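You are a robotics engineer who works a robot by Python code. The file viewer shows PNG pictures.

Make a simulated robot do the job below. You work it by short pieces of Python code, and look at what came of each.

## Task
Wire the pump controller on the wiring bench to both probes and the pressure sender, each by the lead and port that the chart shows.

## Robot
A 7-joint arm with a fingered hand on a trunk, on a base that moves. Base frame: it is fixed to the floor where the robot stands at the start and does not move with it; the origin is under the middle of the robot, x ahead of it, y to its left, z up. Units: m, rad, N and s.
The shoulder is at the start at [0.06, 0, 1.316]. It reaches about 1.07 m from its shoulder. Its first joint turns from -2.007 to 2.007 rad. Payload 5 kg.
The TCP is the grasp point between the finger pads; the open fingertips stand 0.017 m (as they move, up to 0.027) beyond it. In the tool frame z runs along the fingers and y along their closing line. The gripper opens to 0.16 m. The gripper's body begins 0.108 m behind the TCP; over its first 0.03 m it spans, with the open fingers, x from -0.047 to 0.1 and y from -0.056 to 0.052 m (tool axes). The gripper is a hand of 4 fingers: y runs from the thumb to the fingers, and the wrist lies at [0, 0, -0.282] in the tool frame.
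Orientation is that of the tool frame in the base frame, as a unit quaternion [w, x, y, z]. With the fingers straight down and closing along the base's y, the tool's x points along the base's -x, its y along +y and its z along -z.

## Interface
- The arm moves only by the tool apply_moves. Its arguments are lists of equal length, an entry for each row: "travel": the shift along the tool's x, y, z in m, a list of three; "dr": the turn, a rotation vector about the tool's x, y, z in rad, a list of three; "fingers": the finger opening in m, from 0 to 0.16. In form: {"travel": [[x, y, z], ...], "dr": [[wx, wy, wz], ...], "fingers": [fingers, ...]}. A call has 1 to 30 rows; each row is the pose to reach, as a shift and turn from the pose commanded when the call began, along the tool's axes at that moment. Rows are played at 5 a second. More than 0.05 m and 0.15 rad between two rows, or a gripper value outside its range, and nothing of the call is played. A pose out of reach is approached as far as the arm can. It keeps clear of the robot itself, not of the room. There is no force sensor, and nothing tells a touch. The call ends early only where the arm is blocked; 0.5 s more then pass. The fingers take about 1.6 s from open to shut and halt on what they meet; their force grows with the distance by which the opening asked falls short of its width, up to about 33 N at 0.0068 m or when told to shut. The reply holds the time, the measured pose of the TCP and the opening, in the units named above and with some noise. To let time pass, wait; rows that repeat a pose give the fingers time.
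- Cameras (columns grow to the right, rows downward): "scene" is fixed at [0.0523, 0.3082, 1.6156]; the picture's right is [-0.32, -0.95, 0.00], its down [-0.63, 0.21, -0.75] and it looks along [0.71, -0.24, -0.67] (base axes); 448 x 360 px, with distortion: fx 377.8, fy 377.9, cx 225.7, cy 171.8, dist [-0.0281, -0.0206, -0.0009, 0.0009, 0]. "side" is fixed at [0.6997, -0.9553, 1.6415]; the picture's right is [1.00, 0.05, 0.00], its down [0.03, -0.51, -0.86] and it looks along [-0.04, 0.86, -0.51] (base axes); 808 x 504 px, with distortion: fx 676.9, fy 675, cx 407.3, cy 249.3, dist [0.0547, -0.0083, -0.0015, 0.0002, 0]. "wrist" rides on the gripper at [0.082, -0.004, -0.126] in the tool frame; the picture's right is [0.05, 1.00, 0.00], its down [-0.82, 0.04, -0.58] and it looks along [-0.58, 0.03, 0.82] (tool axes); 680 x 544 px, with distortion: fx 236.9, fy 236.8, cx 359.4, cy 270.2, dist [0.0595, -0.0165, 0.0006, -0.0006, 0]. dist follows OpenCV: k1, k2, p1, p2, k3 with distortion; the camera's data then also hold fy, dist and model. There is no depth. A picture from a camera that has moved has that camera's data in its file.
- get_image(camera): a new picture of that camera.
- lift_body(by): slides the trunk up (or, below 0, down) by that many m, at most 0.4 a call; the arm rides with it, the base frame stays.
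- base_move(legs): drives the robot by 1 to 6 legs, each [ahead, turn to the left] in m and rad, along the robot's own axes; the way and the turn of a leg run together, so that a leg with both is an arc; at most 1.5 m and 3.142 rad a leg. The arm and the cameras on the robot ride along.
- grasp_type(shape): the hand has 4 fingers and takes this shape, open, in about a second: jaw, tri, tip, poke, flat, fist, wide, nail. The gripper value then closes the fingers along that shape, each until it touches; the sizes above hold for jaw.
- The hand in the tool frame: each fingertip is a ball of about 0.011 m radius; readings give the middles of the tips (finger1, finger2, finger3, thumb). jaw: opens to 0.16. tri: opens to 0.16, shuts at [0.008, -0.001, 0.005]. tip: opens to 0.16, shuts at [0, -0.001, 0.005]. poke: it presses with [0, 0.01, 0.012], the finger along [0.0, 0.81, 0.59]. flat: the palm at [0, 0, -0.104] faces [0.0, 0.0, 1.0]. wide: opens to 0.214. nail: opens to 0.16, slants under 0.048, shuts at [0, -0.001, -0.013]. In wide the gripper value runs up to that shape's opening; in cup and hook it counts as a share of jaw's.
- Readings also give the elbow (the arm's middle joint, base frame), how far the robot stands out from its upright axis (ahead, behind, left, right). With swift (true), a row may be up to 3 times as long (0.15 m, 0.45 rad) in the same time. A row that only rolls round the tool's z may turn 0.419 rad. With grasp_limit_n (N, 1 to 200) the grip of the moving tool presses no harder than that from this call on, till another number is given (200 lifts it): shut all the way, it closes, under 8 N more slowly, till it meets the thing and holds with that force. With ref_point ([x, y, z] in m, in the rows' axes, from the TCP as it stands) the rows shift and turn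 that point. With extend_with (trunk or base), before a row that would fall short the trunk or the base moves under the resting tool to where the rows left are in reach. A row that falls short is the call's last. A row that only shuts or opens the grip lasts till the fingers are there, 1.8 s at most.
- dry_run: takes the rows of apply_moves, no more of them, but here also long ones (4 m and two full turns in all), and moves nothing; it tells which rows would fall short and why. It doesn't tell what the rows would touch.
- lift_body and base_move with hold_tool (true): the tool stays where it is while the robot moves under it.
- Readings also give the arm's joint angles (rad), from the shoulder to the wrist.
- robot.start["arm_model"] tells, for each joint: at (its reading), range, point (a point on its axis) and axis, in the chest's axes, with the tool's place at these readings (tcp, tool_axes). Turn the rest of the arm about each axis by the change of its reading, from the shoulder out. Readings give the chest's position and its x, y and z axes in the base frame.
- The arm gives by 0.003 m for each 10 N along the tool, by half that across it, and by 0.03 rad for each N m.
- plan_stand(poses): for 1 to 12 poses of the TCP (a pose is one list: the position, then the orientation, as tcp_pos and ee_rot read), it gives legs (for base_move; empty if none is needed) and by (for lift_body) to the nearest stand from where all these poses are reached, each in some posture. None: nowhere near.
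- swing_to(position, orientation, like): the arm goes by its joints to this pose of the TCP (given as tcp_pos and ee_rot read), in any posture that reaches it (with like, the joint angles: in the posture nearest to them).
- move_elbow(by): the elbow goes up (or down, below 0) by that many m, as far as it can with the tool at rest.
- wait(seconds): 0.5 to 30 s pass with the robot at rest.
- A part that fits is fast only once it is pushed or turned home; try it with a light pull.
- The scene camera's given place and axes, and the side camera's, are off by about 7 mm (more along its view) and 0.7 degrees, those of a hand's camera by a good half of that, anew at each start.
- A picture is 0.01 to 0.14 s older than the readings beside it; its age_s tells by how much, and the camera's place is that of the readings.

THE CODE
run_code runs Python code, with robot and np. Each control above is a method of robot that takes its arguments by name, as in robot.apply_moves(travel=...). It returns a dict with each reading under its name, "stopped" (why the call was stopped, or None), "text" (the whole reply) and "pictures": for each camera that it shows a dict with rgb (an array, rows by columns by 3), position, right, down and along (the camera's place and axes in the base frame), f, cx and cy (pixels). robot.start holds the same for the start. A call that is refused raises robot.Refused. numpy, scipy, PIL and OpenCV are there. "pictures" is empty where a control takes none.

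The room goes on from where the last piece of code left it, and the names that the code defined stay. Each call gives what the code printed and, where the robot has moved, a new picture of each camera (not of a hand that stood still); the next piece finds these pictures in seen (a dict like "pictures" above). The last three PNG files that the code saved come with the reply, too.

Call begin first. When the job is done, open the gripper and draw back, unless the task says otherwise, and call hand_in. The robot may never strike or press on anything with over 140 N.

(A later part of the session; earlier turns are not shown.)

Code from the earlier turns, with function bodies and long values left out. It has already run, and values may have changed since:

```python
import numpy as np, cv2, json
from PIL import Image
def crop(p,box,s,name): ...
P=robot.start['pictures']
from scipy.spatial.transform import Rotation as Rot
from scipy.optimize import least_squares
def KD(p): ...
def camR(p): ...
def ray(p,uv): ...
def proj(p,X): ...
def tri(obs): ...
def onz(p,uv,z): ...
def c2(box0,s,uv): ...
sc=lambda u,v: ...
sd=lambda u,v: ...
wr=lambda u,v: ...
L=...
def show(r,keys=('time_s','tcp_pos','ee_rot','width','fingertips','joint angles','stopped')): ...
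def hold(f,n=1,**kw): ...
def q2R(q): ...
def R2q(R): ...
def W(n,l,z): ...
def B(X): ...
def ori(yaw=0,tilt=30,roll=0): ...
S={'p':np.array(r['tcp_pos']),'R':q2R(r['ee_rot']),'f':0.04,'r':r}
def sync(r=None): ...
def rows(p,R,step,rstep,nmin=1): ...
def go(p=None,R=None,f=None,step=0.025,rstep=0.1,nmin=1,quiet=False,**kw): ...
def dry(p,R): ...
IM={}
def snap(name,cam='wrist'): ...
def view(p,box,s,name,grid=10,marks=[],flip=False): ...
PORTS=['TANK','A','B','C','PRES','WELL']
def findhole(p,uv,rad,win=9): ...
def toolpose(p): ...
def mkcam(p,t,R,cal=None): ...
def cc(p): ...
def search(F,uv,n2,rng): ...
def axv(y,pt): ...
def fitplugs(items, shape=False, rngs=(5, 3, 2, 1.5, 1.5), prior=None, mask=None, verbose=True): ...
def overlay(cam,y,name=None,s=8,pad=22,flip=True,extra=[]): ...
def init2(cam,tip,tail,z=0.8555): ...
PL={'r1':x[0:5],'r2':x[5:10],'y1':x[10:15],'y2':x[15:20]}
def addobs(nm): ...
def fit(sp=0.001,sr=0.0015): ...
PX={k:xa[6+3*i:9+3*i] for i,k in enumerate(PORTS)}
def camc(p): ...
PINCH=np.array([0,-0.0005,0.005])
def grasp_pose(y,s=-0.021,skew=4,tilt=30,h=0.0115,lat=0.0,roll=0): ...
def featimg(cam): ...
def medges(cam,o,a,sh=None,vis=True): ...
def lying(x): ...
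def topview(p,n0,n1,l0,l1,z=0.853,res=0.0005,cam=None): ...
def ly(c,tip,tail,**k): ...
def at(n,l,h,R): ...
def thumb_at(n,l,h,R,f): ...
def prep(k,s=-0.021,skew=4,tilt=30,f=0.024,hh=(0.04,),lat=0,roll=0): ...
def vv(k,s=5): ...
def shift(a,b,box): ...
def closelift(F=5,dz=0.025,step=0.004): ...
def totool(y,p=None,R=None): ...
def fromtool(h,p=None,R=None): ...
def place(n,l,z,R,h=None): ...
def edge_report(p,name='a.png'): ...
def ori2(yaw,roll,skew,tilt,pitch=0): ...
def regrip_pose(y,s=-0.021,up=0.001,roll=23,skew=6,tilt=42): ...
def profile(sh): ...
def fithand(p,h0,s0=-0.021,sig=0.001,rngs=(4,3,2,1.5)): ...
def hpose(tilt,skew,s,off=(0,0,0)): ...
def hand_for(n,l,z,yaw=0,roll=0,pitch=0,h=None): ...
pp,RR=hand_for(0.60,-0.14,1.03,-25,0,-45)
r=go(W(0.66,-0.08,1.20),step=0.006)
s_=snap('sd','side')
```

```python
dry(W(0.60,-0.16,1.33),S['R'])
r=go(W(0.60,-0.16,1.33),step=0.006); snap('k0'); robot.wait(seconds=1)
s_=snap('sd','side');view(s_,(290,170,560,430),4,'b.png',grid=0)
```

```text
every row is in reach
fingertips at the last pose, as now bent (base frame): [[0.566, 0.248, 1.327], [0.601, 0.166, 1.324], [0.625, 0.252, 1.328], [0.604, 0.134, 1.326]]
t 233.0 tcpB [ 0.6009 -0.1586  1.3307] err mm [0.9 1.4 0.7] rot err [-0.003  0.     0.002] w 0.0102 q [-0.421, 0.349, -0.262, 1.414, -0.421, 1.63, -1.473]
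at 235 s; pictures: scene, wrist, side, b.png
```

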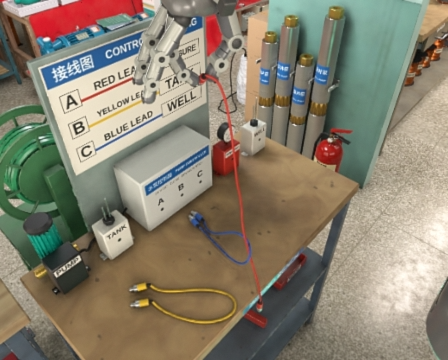

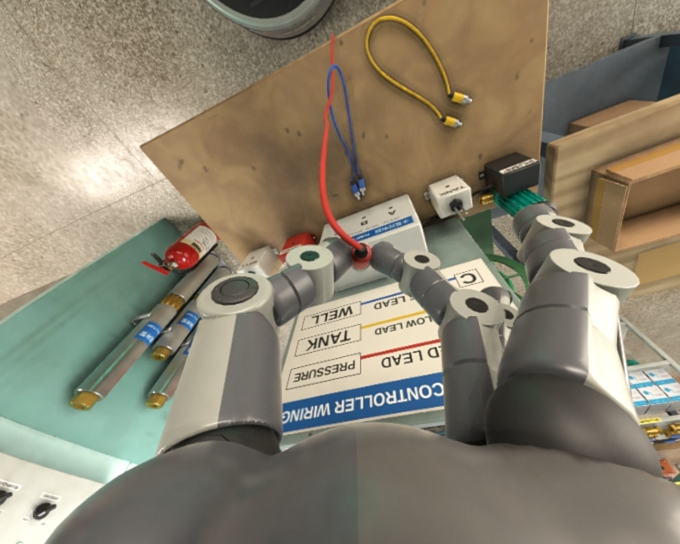

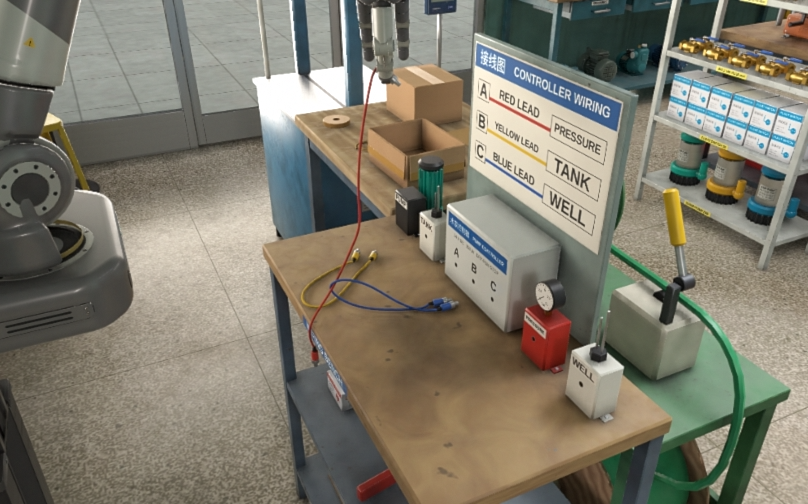

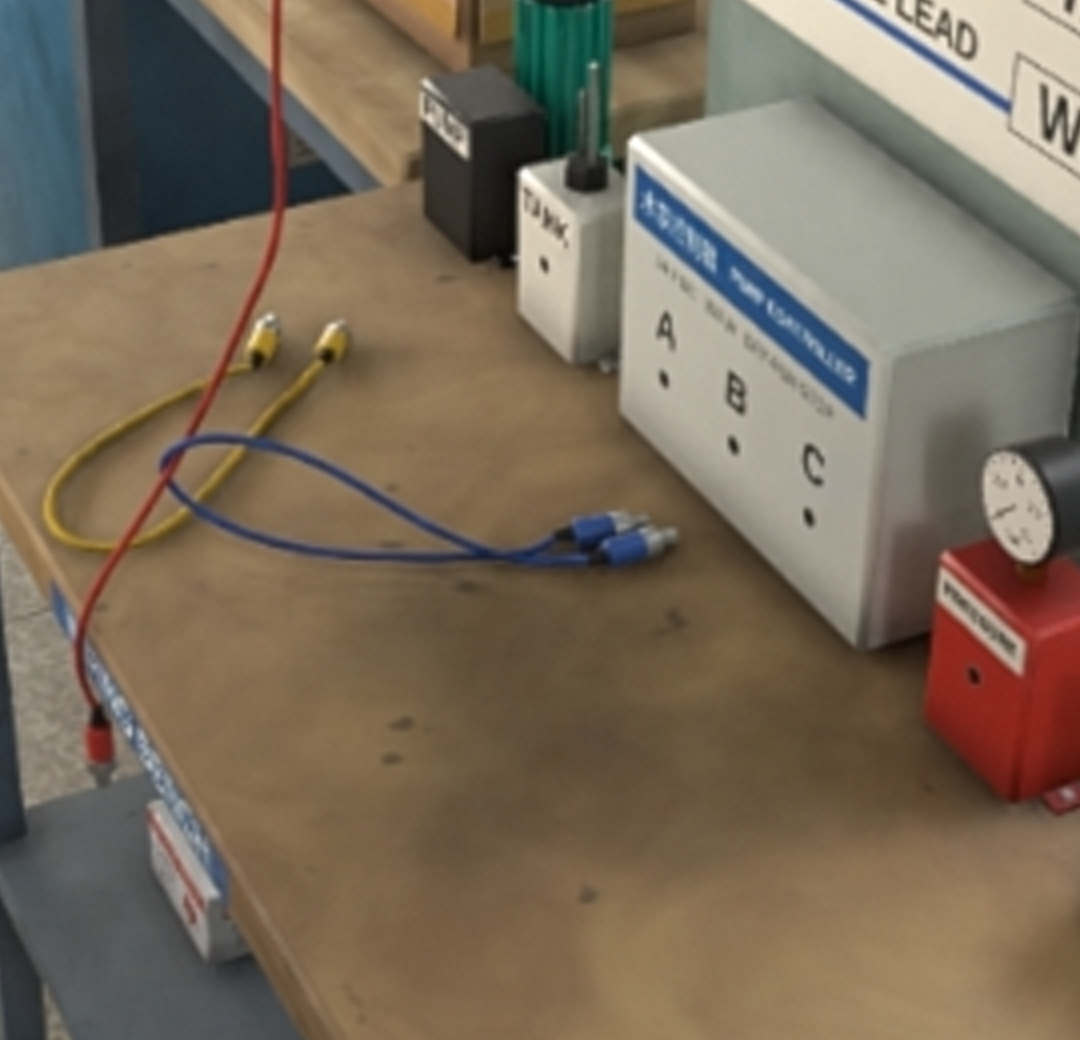

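```python
dry(W(0.56,-0.19,1.43),S['R'])
r=go(W(0.56,-0.19,1.43),step=0.006); snap('k0'); robot.wait(seconds=1)
s_=snap('sd','side');view(s_,(290,170,560,430),4,'b.png',grid=0)
```

```text
every row is in reach
fingertips at the last pose, as now bent (base frame): [[0.545, 0.202, 1.427], [0.581, 0.121, 1.424], [0.605, 0.206, 1.428], [0.583, 0.089, 1.426]]
t 241.0 tcpB [ 0.56   -0.1899  1.4301] err mm [-0.   0.1  0.1] rot err [-0.003  0.     0.002] w 0.0102 q [-0.398, 0.227, -0.269, 1.325, -0.576, 1.911, -1.625]
at 243 s; pictures: scene, wrist, side, b.png
```

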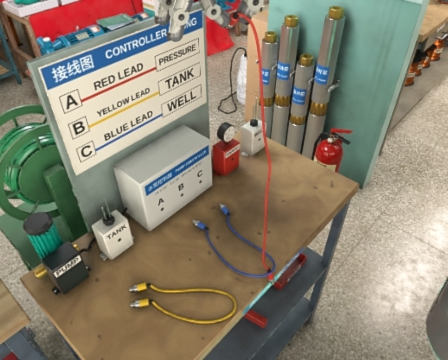

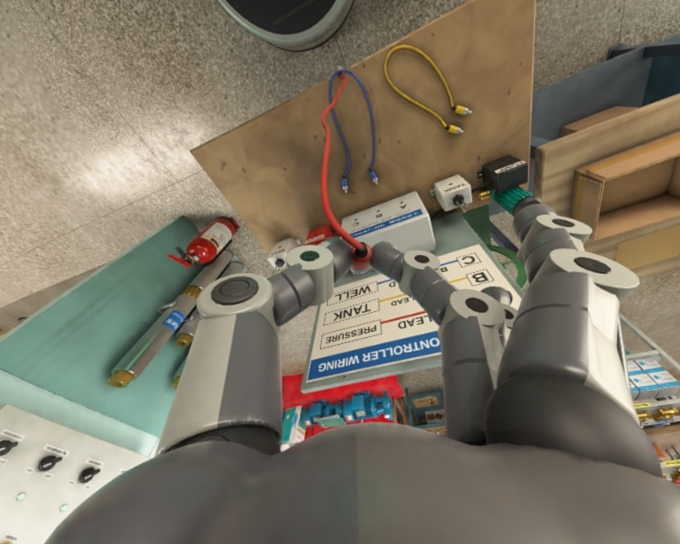

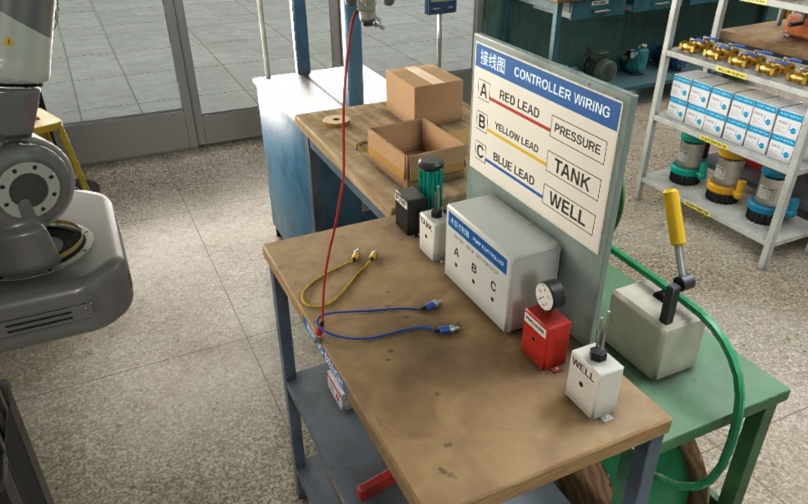

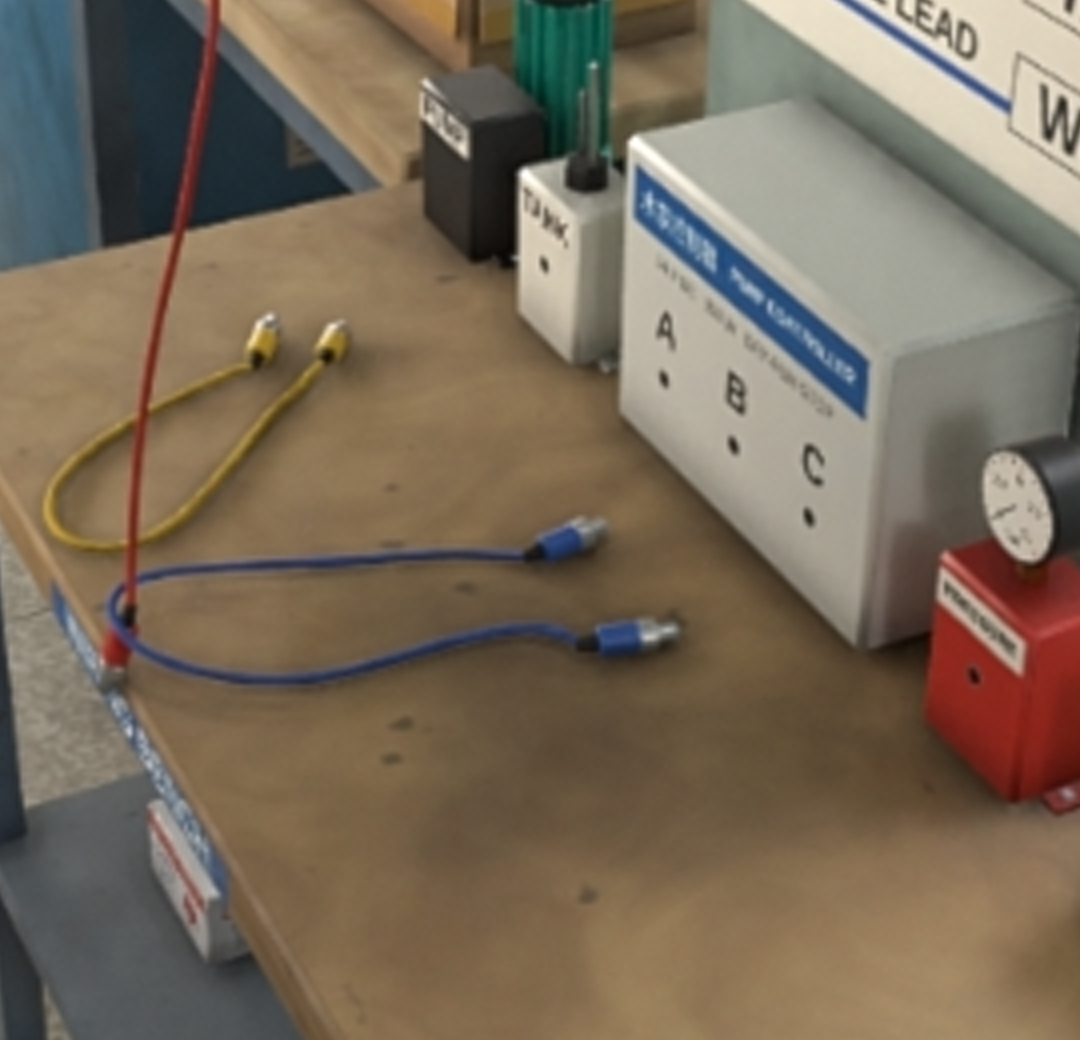

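```python
r=go(W(0.60,-0.19,1.48),step=0.005); robot.wait(seconds=2); snap('k0')
s_=snap('sd','side');view(s_,(290,220,500,400),5,'b.png',grid=0)
```

```text
t 246.5 tcpB [ 0.6003 -0.1895  1.4803] err mm [0.3 0.5 0.3] rot err [-0.002  0.002  0.   ] w 0.0102 q [-0.34, 0.384, -0.274, 0.977, -0.695, 2.201, -1.82]
at 249 s; pictures: scene, wrist, side, b.png
```

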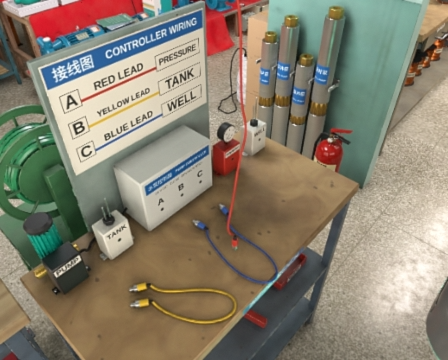

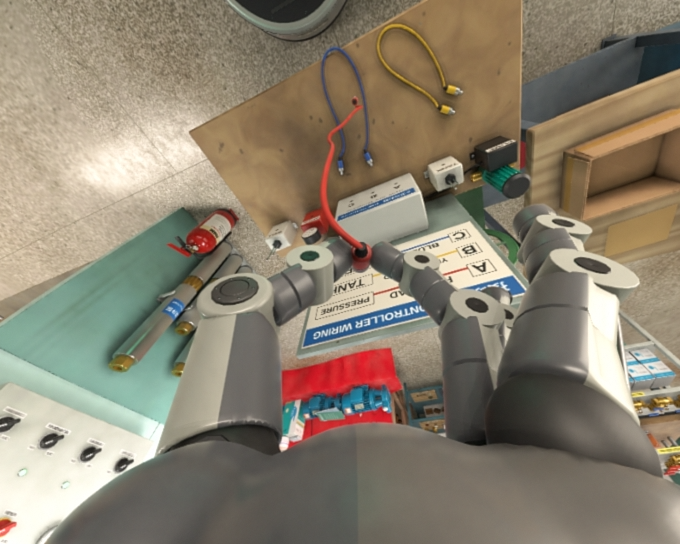

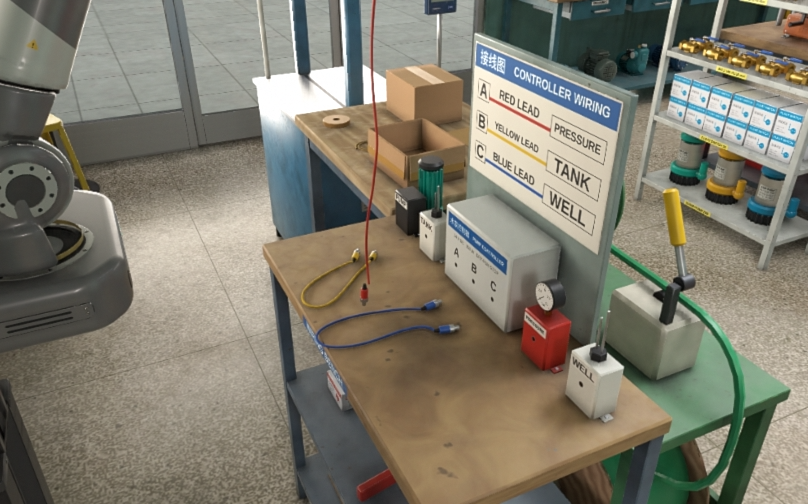

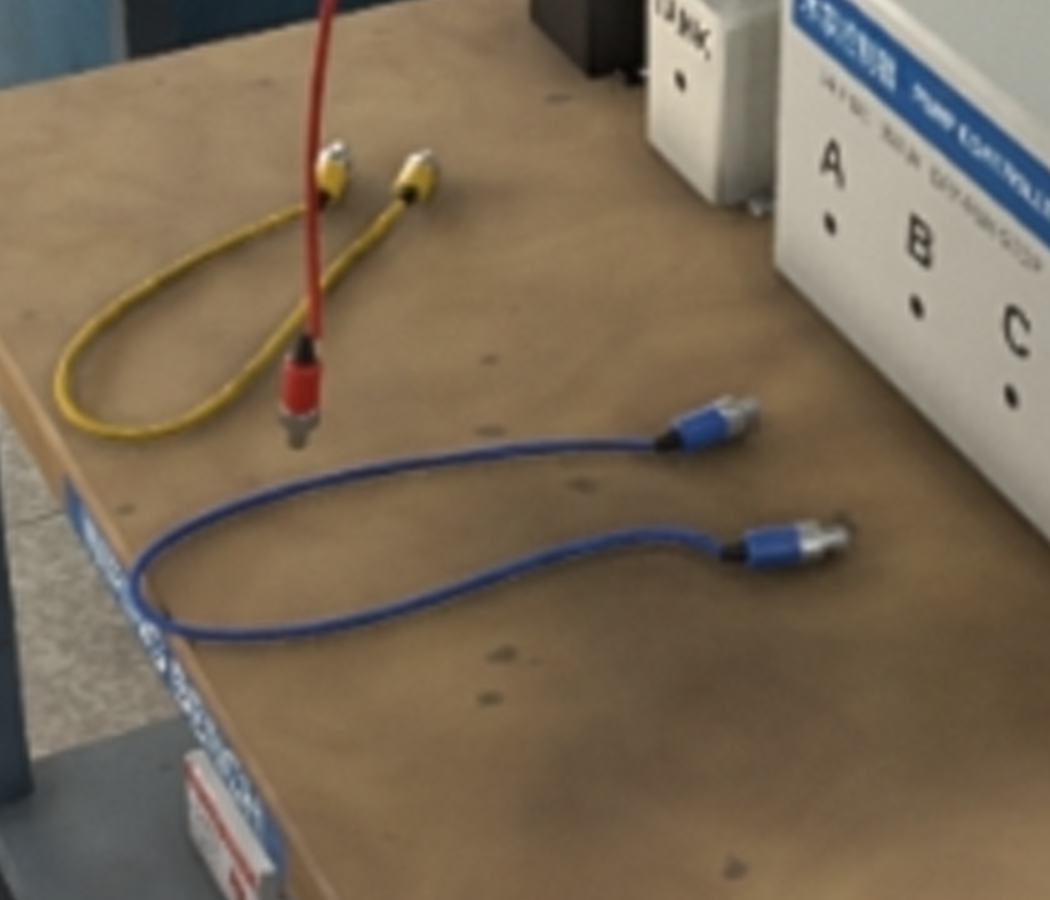

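```python
R0=hand_for(0,0,0,0,0,-45)[1]
r=go(W(0.58,-0.40,1.47),R0,step=0.008,rstep=0.04)
r=go(W(0.60,-0.55,1.47),R0,step=0.006,rstep=0.04); robot.wait(seconds=4)
s_=snap('sd','side');c_=snap('sc','scene');view(s_,(380,300,620,480),4,'b.png',grid=20);view(c_,(240,100,400,240),6,'a.png',grid=20)
```

```text
t 257.5 tcpB [ 0.5789 -0.399   1.4695] err mm [-1.1  1.  -0.5] rot err [0.001 0.006 0.001] w 0.0102 q [0.005, 0.335, -0.326, 1.079, -0.614, 2.122, -2.608]
t 263.2 tcpB [ 0.5989 -0.5508  1.4697] err mm [-1.1 -0.8 -0.3] rot err [0.001 0.006 0.001] w 0.0102 q [0.328, 0.618, -0.337, 0.639, -0.693, 2.402, -3.026]
at 267 s; pictures: scene, wrist, side, b.png, a.png
```

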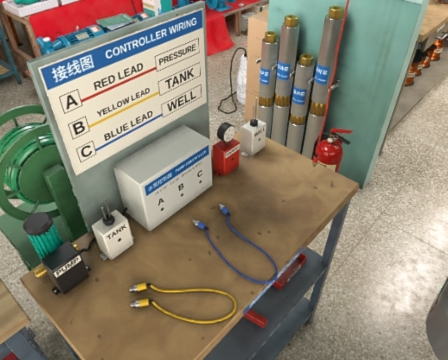

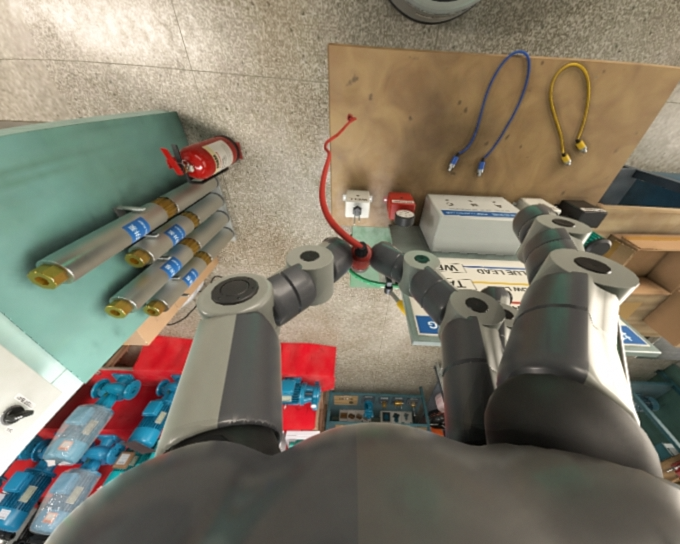

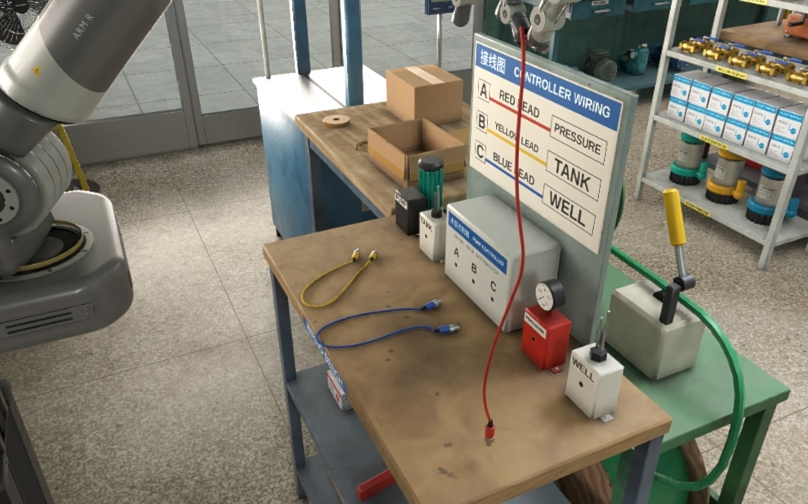

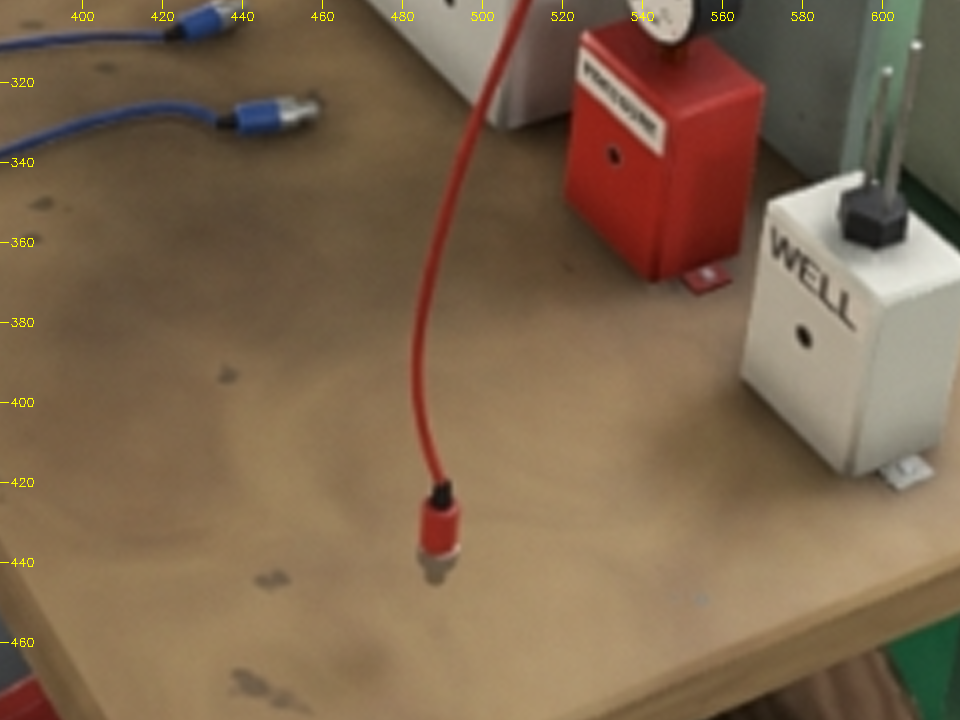

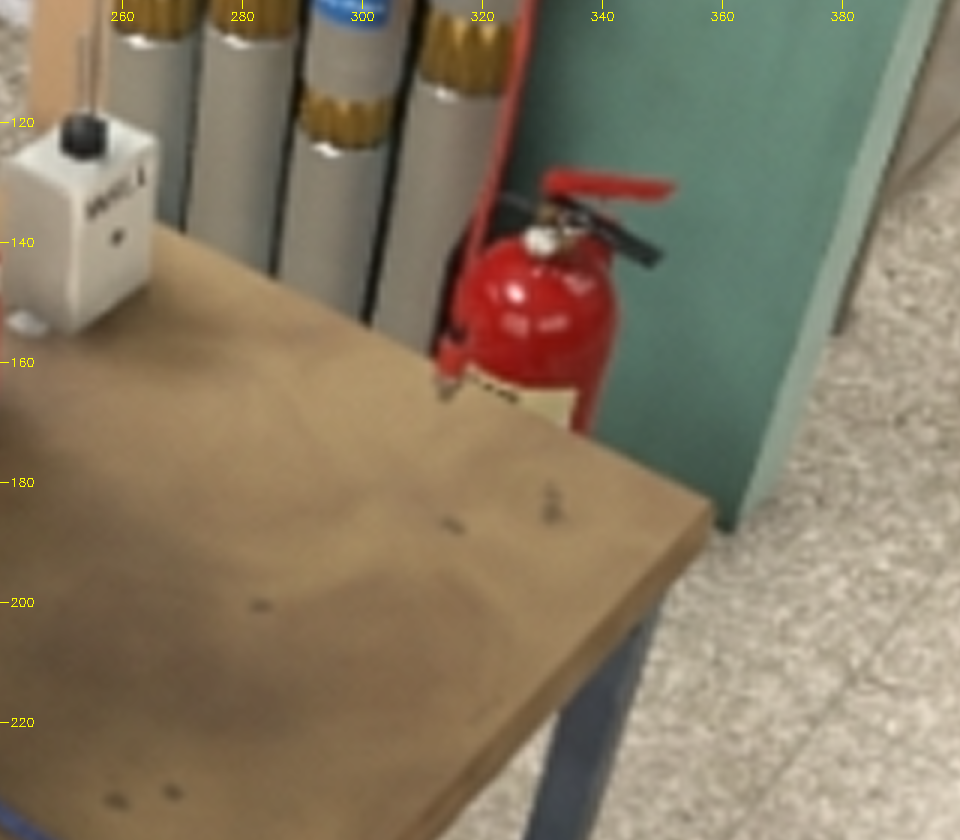

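```python
FIX={}
for nm,cam in (('side','side'),('scene','scene')):
    p0=P[cam]; obs=[]
    for k in PORTS:
        for (pp,uv) in L[k]:
            if pp is p0:
                h=findhole(p0,uv,2.0 if cam=='side' else 1.5,3); obs.append((PX[k],h[0] if h is not None and np.linalg.norm(h[0]-uv)<1.5 else np.array(uv)))
    for k,X in (('y1',W(*PL['y1'][:3])-0.0185*axv(*PL['y1'][3:])),('y2',W(*PL['y2'][:3])-0.0185*axv(*PL['y2'][3:])),('r1',W(0.5696,-0.4963,0.857)-0.0185*axv(-1.755,0)),('r2',W(0.5319,-0.4887,0.857)-0.0185*axv(-1.755,0))):
        obs+=[(X,np.array(uv)) for pp,uv in L[k] if pp is p0]
    def mk(x):
        q=dict(p0);q['position']=p0['position']+x[:3];q['right'],q['down'],q['along']=(Rot.from_rotvec(x[3:]).as_matrix()@camR(p0)).T;return q
    s=least_squares(lambda x:np.r_[np.ravel([(proj(mk(x),X)-uv)/0.4 for X,uv in obs]),x[:3]/0.007,x[3:]/0.012],np.zeros(6),x_scale=0.01)
    FIX[cam]=mk(s.x);print(cam,s.x,np.abs(s.fun[:-6]).mean()*0.4)
def fx(p,cam):
    q=dict(FIX[cam]);q['rgb']=p['rgb'];return q
X,e=tri([(FIX['side'],(488.5,445)),(FIX['scene'],(313.5,166))]);print(B(X),e,B(S['p']))
```

```text
side [-0.0007 -0.0029 -0.0067  0.0014 -0.0056  0.0058] 0.22258998177482142
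scene [ 0.001  -0.0069 -0.0005 -0.0028 -0.0022 -0.0026] 0.15804275057587916
[ 0.5735 -0.5792  0.8752] [array([ 0.5, -0.4]), array([0.2, 0.2])] [ 0.6  -0.55  1.47]
at 267 s; pictures: none, as the robot has not moved
```

```python
R1=hand_for(0,0,0,-15,0,-45)[1]
go(W(0.60,-0.53,1.455),R1,step=0.005,rstep=0.04)
go(W(0.64,-0.525,1.452),R1,step=0.004); robot.wait(seconds=2)
for w in [(0.635,-0.525,1.44),(0.585,-0.525,1.40),(0.53,-0.50,1.335),(0.505,-0.43,1.255)]:
    go(W(*w),R1,step=0.008)
```

```text
t 269.0 tcpB [ 0.5995 -0.5283  1.4553] err mm [-0.5  1.7  0.3] rot err [-0.002  0.001  0.002] w 0.0102 q [0.237, 0.545, -0.377, 0.812, -0.59, 2.227, -2.632]
t 271.6 tcpB [ 0.6398 -0.5254  1.4519] err mm [-0.2 -0.4 -0.1] rot err [-0.004  0.     0.002] w 0.0102 q [0.276, 0.716, -0.368, 0.52, -0.675, 2.433, -2.723]
t 274.7 tcpB [ 0.6336 -0.5254  1.4385] err mm [-1.4 -0.4 -1.5] rot err [-0.004  0.002  0.004] w 0.0102 q [0.253, 0.656, -0.36, 0.66, -0.604, 2.29, -2.635]
t 277.1 tcpB [ 0.5842 -0.5256  1.3999] err mm [-0.8 -0.6 -0.1] rot err [-0.004  0.     0.002] w 0.0102 q [0.201, 0.436, -0.354, 1.117, -0.466, 1.918, -2.463]
t 280.0 tcpB [ 0.5292 -0.4986  1.3363] err mm [-0.8  1.4  1.3] rot err [-0.004  0.     0.002] w 0.0102 q [0.145, 0.257, -0.346, 1.531, -0.379, 1.593, -2.295]
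t 283.3 tcpB [ 0.5047 -0.43    1.2551] err mm [-0.3 -0.   0.1] rot err [-0.001 -0.001  0.004] w 0.0102 q [0.051, 0.173, -0.295, 1.841, -0.307, 1.297, -2.053]
at 283 s; pictures: scene, wrist, side
```

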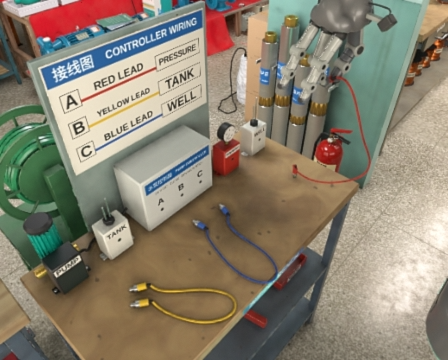

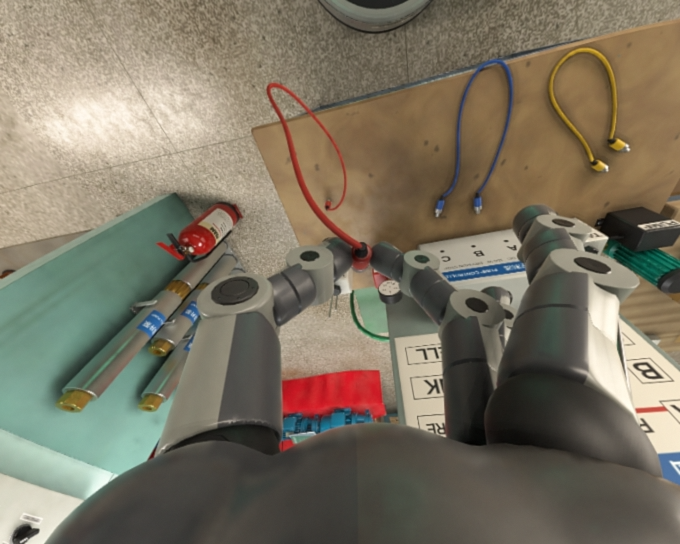

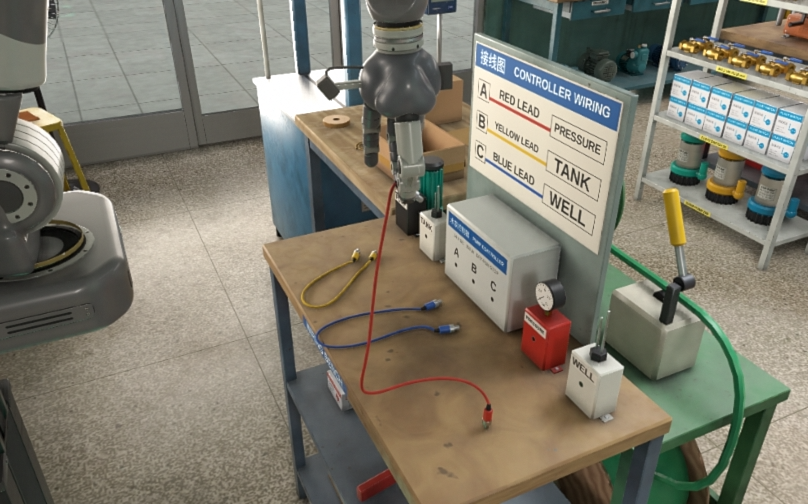

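```python
for w in [(0.53,-0.36,1.16),(0.57,-0.345,1.07)]:
    go(W(*w),R1,step=0.008)
snap('k0');snap('k1','side')
go(*hand_for(0.63,-0.38,0.97,0,10),step=0.008,rstep=0.05)
Image.fromarray(IM['k1']['rgb']).save('a.png')
```

```text
t 289.5 tcpB [ 0.5302 -0.3595  1.1611] err mm [0.2 0.5 1.1] rot err [-0.001 -0.001  0.004] w 0.0102 q [-0.079, 0.302, -0.276, 1.941, -0.176, 1.026, -1.843]
t 292.6 tcpB [ 0.5678 -0.3457  1.069 ] err mm [-2.2 -0.7 -1. ] rot err [-0.001 -0.001  0.004] w 0.0102 q [-0.059, 0.52, -0.222, 1.881, -0.068, 0.843, -1.789]
t 296.5 tcpB [ 0.6032 -0.3817  0.9734] err mm [-2.2 -0.9 -1. ] rot err [-0.004  0.003 -0.004] w 0.0102 q [1.101, 0.99, 0.771, 2.267, 0.093, -0.592, -2.087]
at 296 s; pictures: scene, wrist, side, a.png
```

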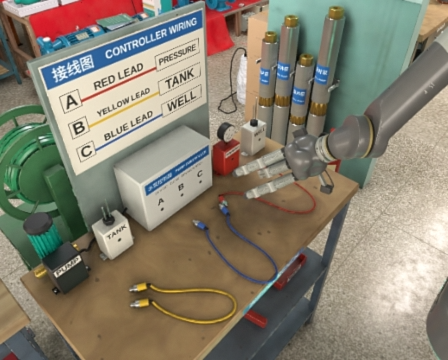

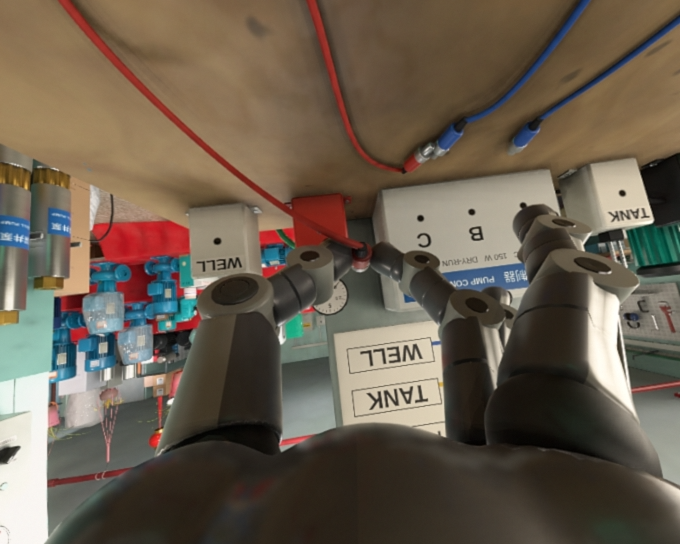

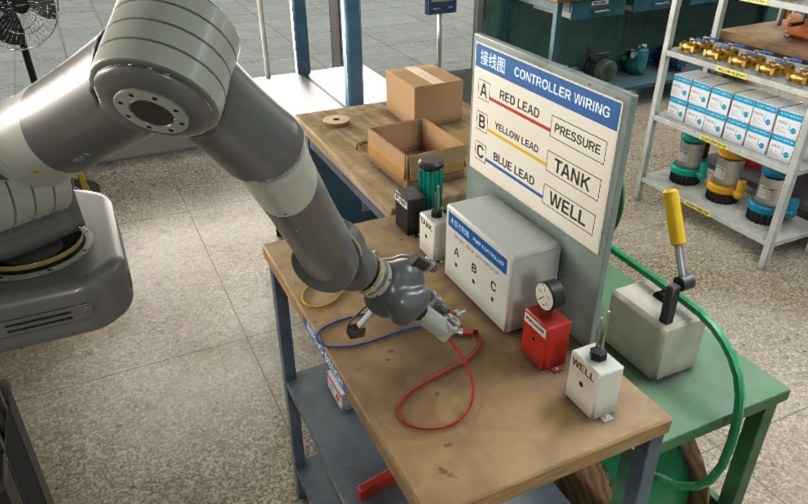

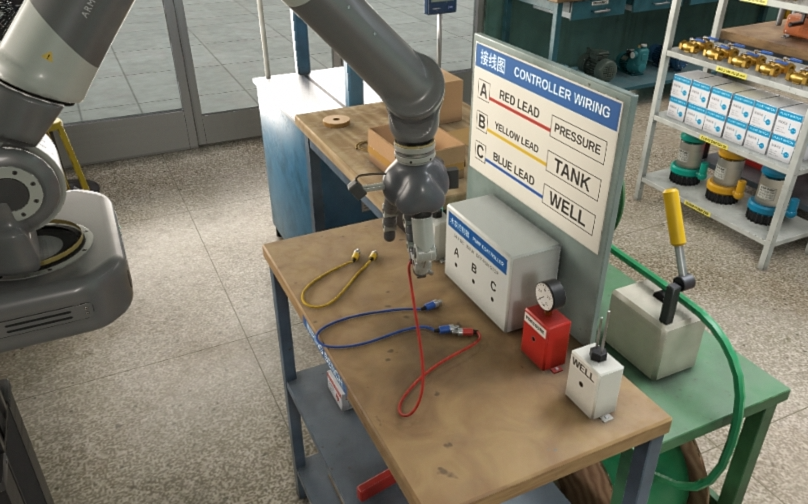

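```python
PB={k:B(v) for k,v in PX.items()}
n0,l0,z0=PB['PRES']
dry(*hand_for(n0,l0,z0,0,30))
go(*hand_for(0.69,l0,0.925,0,30),step=0.01,rstep=0.05)
go(*hand_for(n0-0.03,l0,z0-0.009,0,30),step=0.006); go(nmin=2)
p=snap('i1'); print(S['r']['fingertips'])
view(p,(320,225,400,300),12,'a.png',flip=True,grid=5)
```

```text
every row is in reach
fingertips at the last pose, as now bent (base frame): [[0.784, 0.063, 0.932], [0.844, 0.003, 0.907], [0.831, 0.065, 0.97], [0.857, -0.023, 0.892]]
t 298.8 tcpB [ 0.6659 -0.4225  0.9298] err mm [ 0.6 -0.9  0.9] rot err [-0.002 -0.002  0.003] w 0.0102 q [1.312, 1.401, 0.935, 1.888, -0.302, -0.08, -2.112]
t 301.0 tcpB [ 0.7058 -0.4232  0.8942] err mm [ 0.2 -1.5 -0.1] rot err [-0.002 -0.002  0.003] w 0.0102 q [1.222, 1.497, 0.93, 1.73, -0.337, -0.044, -2.119]
t 301.5 tcpB [ 0.7058 -0.4234  0.8943] err mm [ 0.2 -1.7 -0. ] rot err [-0.002 -0.001  0.002] w 0.0102 q [1.222, 1.496, 0.929, 1.73, -0.335, -0.044, -2.117]
[[0.0301, 0.0992, 0.001], [-0.0001, 0.0147, 0.0062], [-0.0301, 0.0994, 0.0025], [0.0007, -0.0175, 0.0045]]
at 302 s; pictures: scene, wrist, side, a.png
```

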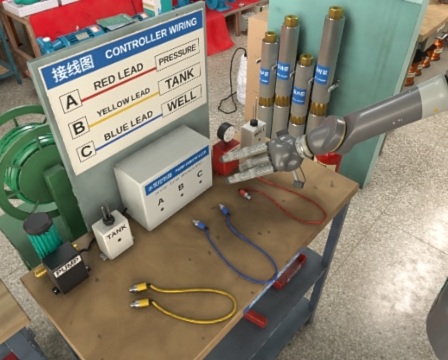

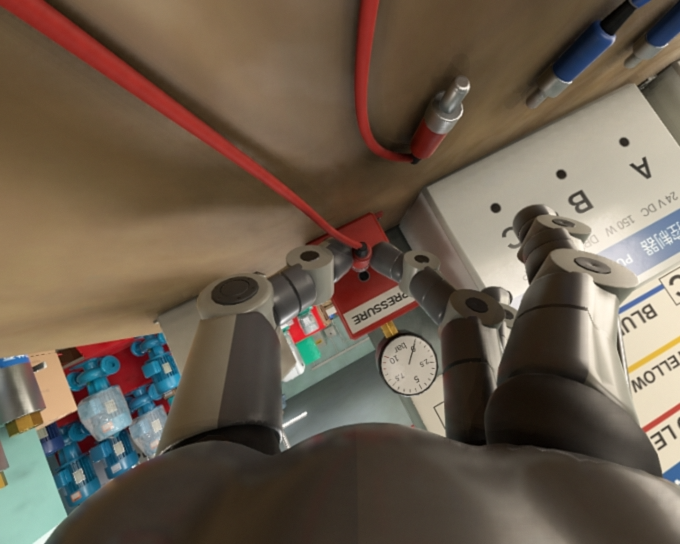

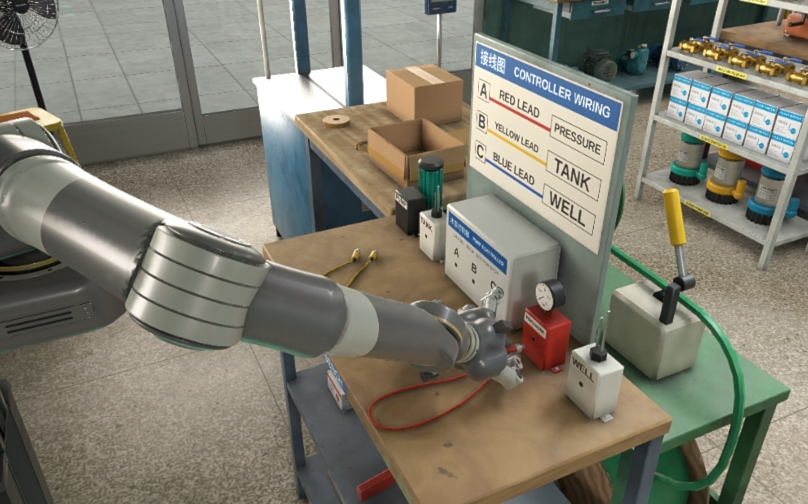

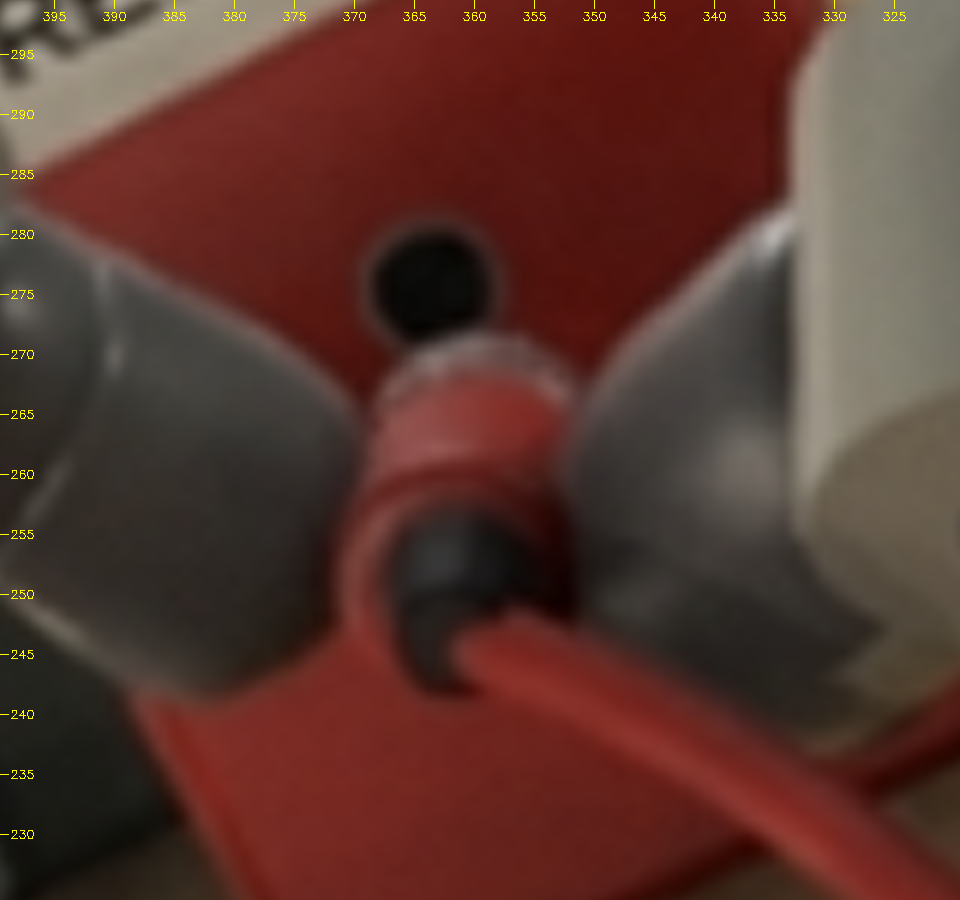

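```python
r=go(f=0.0,nmin=6,grasp_limit_n=22); print(r['fingertips'])
go(*hand_for(n0-0.03,l0,z0-0.013,0,30)); r=go(nmin=3); print(r['fingertips'])
p=snap('i2')
h,im=fithand(p,hpose(42,1,-0.021,off=(-0.0,-0.0008,-0.0)))
Image.fromarray(np.hstack([view(p,(330,230,390,290),14,None,flip=True,grid=5),cv2.resize(im,(840,840))])).save('a.png')
s_=snap('sd','side');view(s_,(470,320,570,400),10,'b.png',grid=10)
```

```text
t 303.1 tcpB [ 0.7058 -0.4234  0.8943] err mm [ 0.2 -1.7 -0. ] rot err [-0.002 -0.002  0.003] w 0.0094 q [1.222, 1.496, 0.929, 1.73, -0.335, -0.044, -2.117]
[[0.03, 0.0968, 0.0042], [-0.0001, 0.0147, 0.0062], [-0.0297, 0.0951, 0.0041], [-0.0001, -0.0152, 0.0032]]
t 303.6 tcpB [ 0.7062 -0.4225  0.8906] err mm [ 0.6 -0.8  0.3] rot err [-0.001 -0.002  0.004] w 0.0094 q [1.22, 1.508, 0.929, 1.723, -0.342, -0.044, -2.121]
t 304.3 tcpB [ 0.7062 -0.4227  0.891 ] err mm [ 0.6 -1.   0.7] rot err [-0.002 -0.002  0.003] w 0.0094 q [1.22, 1.506, 0.929, 1.723, -0.34, -0.044, -2.121]
[[0.03, 0.0968, 0.0042], [-0.0001, 0.0147, 0.0062], [-0.0297, 0.0951, 0.0041], [-0.0001, -0.0152, 0.0032]]
median res px 0.21 n 107
hand: tilt 42.0 skew 4.2 s -21.1 off [-1.1 -1.  -1.4]
at 304 s; pictures: scene, wrist, side, a.png, b.png
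```

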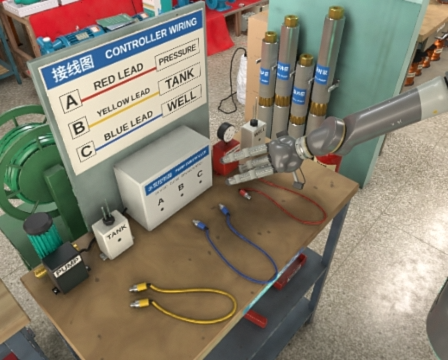

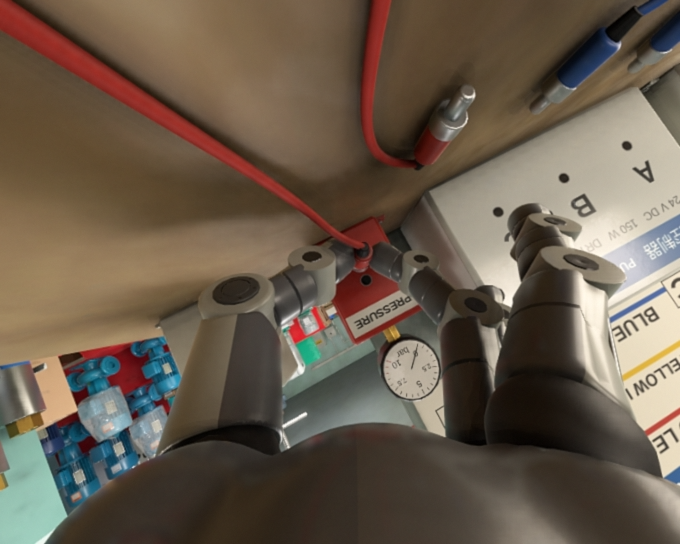

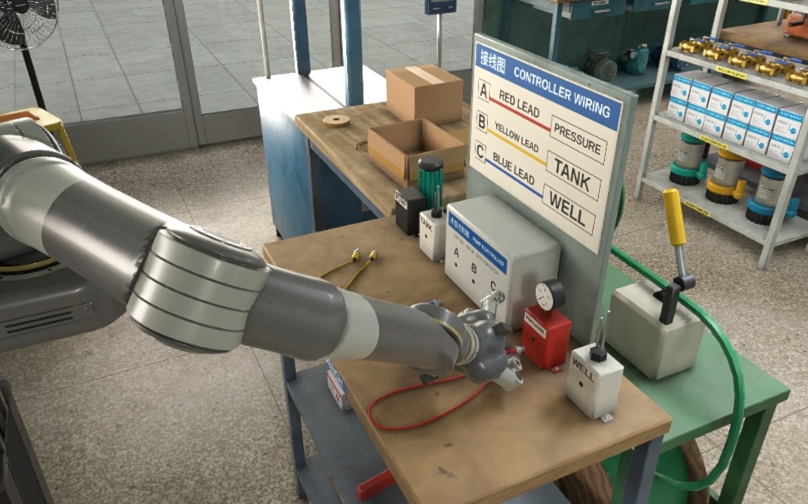

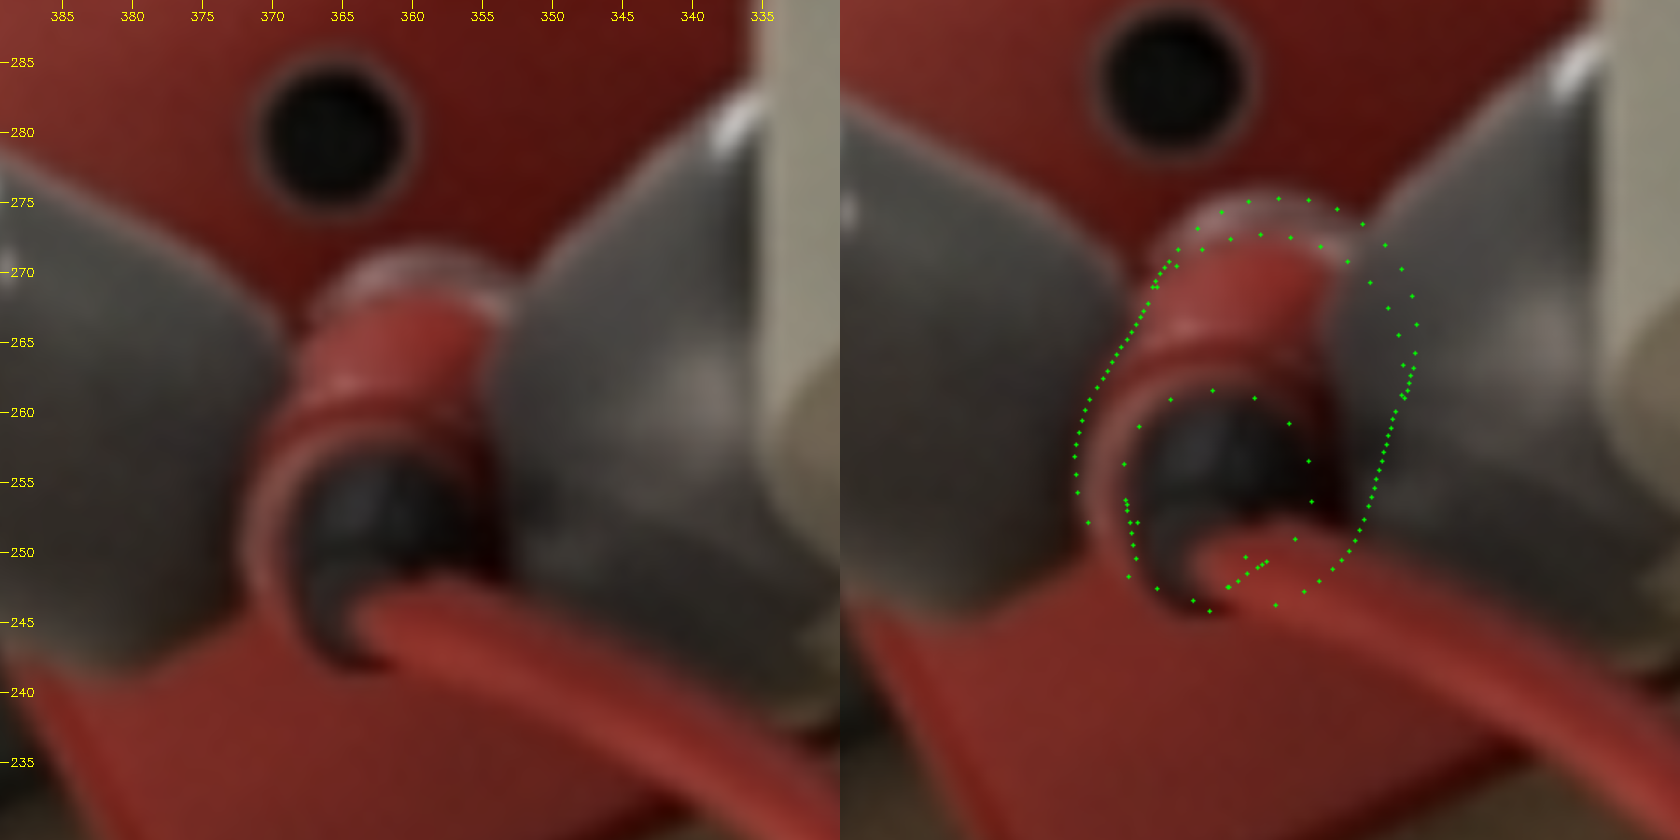

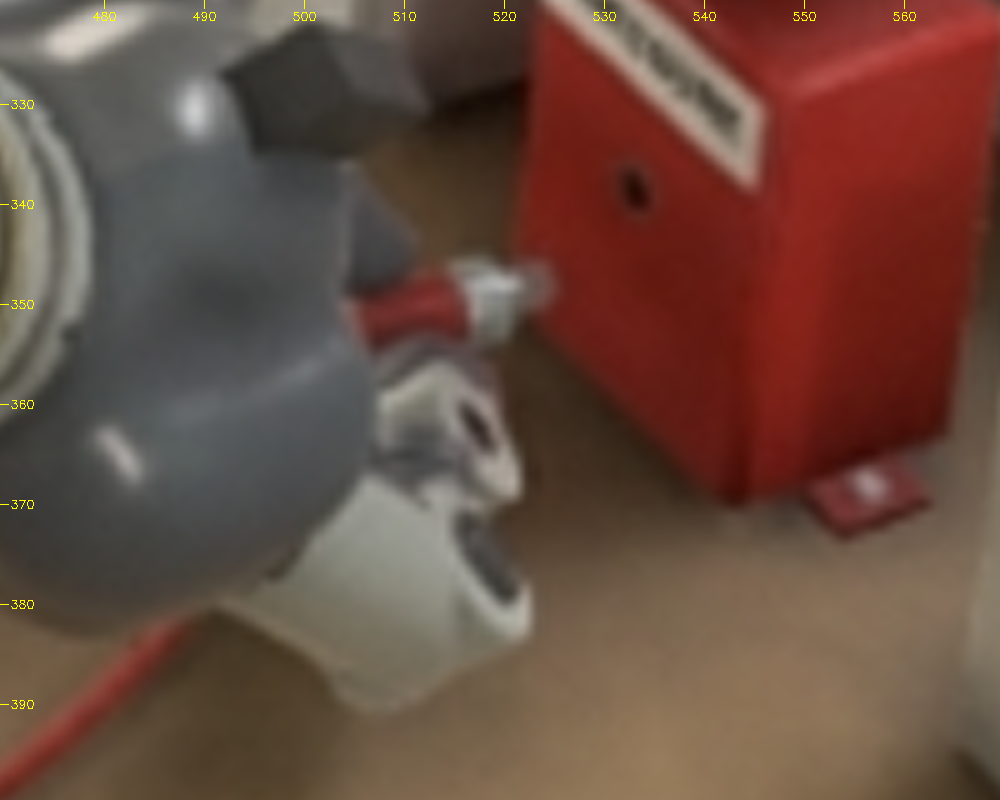

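```python
def locate(p,skip=(),extra=[],verbose=True):
    c0=camc(p); obs=list(extra)
    for k in PORTS:
        if k in skip: continue
        cp=(PX[k]-c0['position'])@camR(c0)
        if cp[2]<0.05 or np.hypot(cp[0],cp[1])/cp[2]>1.45: continue
        uv=proj(c0,PX[k]); rad=0.0043*237/cp[2]; h=findhole(p,uv,rad,6)
        if h is not None and h[2]<0.2 and 0.7<h[1]/rad<1.4: obs.append((k,h[0]))
    def pose(x):
        dR=Rot.from_rotvec(x[3:]).as_matrix(); return p['cp']+x[:3],dR@p['cR']
    s=least_squares(lambda x:np.r_[np.ravel([(proj(mkcam(p,*pose(x)),PX[k])-uv)/0.2 for k,uv in obs]),x[:3]/0.0012,x[3:]/0.004],np.zeros(6),x_scale=0.001,loss='soft_l1',f_scale=2)
    if verbose: print('locate',[(k,uv.round(1)) for k,uv in obs],'d mm',B(s.x[:3])*1e3,'rot',B(s.x[3:]),'res',s.fun[:-6].round(1))
    return pose(s.x)
def manual(p,pts,h0,s0=-0.021,sig=0.0015,side=None,tp=None):
    t,R=tp or (p['cp'],p['cR']); c=mkcam(p,t,R); y0=fromtool(h0,t,R); Xp=t+R@PINCH
    def res(x):
        o=W(*x[:3]);a=axv(*x[3:]); e=[(proj(c,o+s*a)-np.array(uv))/w for s,uv,w in pts]
        if side: e+=[(proj(side[0],o+s*a)-np.array(uv))/w for s,uv,w in side[1]]
        return np.r_[np.ravel(e),((Xp-o)@a-s0)/sig]
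    s=least_squares(res,y0,x_scale=[1e-3]*3+[.05]*2); y=s.x; h=totool(y,t,R); d=PINCH-h[0]; ss=d@h[1]
    print('res',s.fun.round(1),'\nplug',y,'hand: tilt',round(np.degrees(np.arctan2(h[1][2],-h[1][0])),1),'skew',round(np.degrees(-np.arcsin(h[1][1])),1),'s',round(ss*1e3,1),'off',np.round((d-ss*h[1])*1e3,1))
    return h,y
tp=locate(p)
hs=findhole(IM['sd'],proj(FIX['side'],PX['PRES']),1.6,3); dS=hs[0]-proj(FIX['side'],PX['PRES']);print(hs,dS)
HP,y=manual(p,[(0,(359.0,262.1),0.4),(-0.0285,(361.7,250.5),0.4),(-0.0375,(363.3,245.5),0.8)],h,side=(FIX['side'],[(-0.004,np.array([518.4,349.4])-dS,0.4),(0.011,np.array([524.8,347.8])-dS,0.6)]),tp=tp)
```

```text
locate [('A', array([626.4, 145.3])), ('B', array([563.5, 177.7])), ('C', array([497.7, 211.5])), ('PRES', array([365.6, 279.4]))] d mm [-0.5768 -0.8467 -0.0083] rot [-0.0023 -0.      0.0007] res [ 0.1  0.  -0.2 -0.   0.2 -0.3 -0.1  0.3]
(array([532.8961, 338.6377]), np.float32(1.7221614), np.float32(0.081875615)) [0.0834 0.358 ]
res [-0.6  0.1  0.3 -0.2 -0.3  0.4 -1.9  0.2  0.7 -1.2 -2.2] 
plug [ 0.7331 -0.4206  0.8868 -0.0752  0.074 ] hand: tilt 41.2 skew 1.6 s -24.2 off [-2.  -1.  -2.3]
at 304 s; pictures: none, as the robot has not moved
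```

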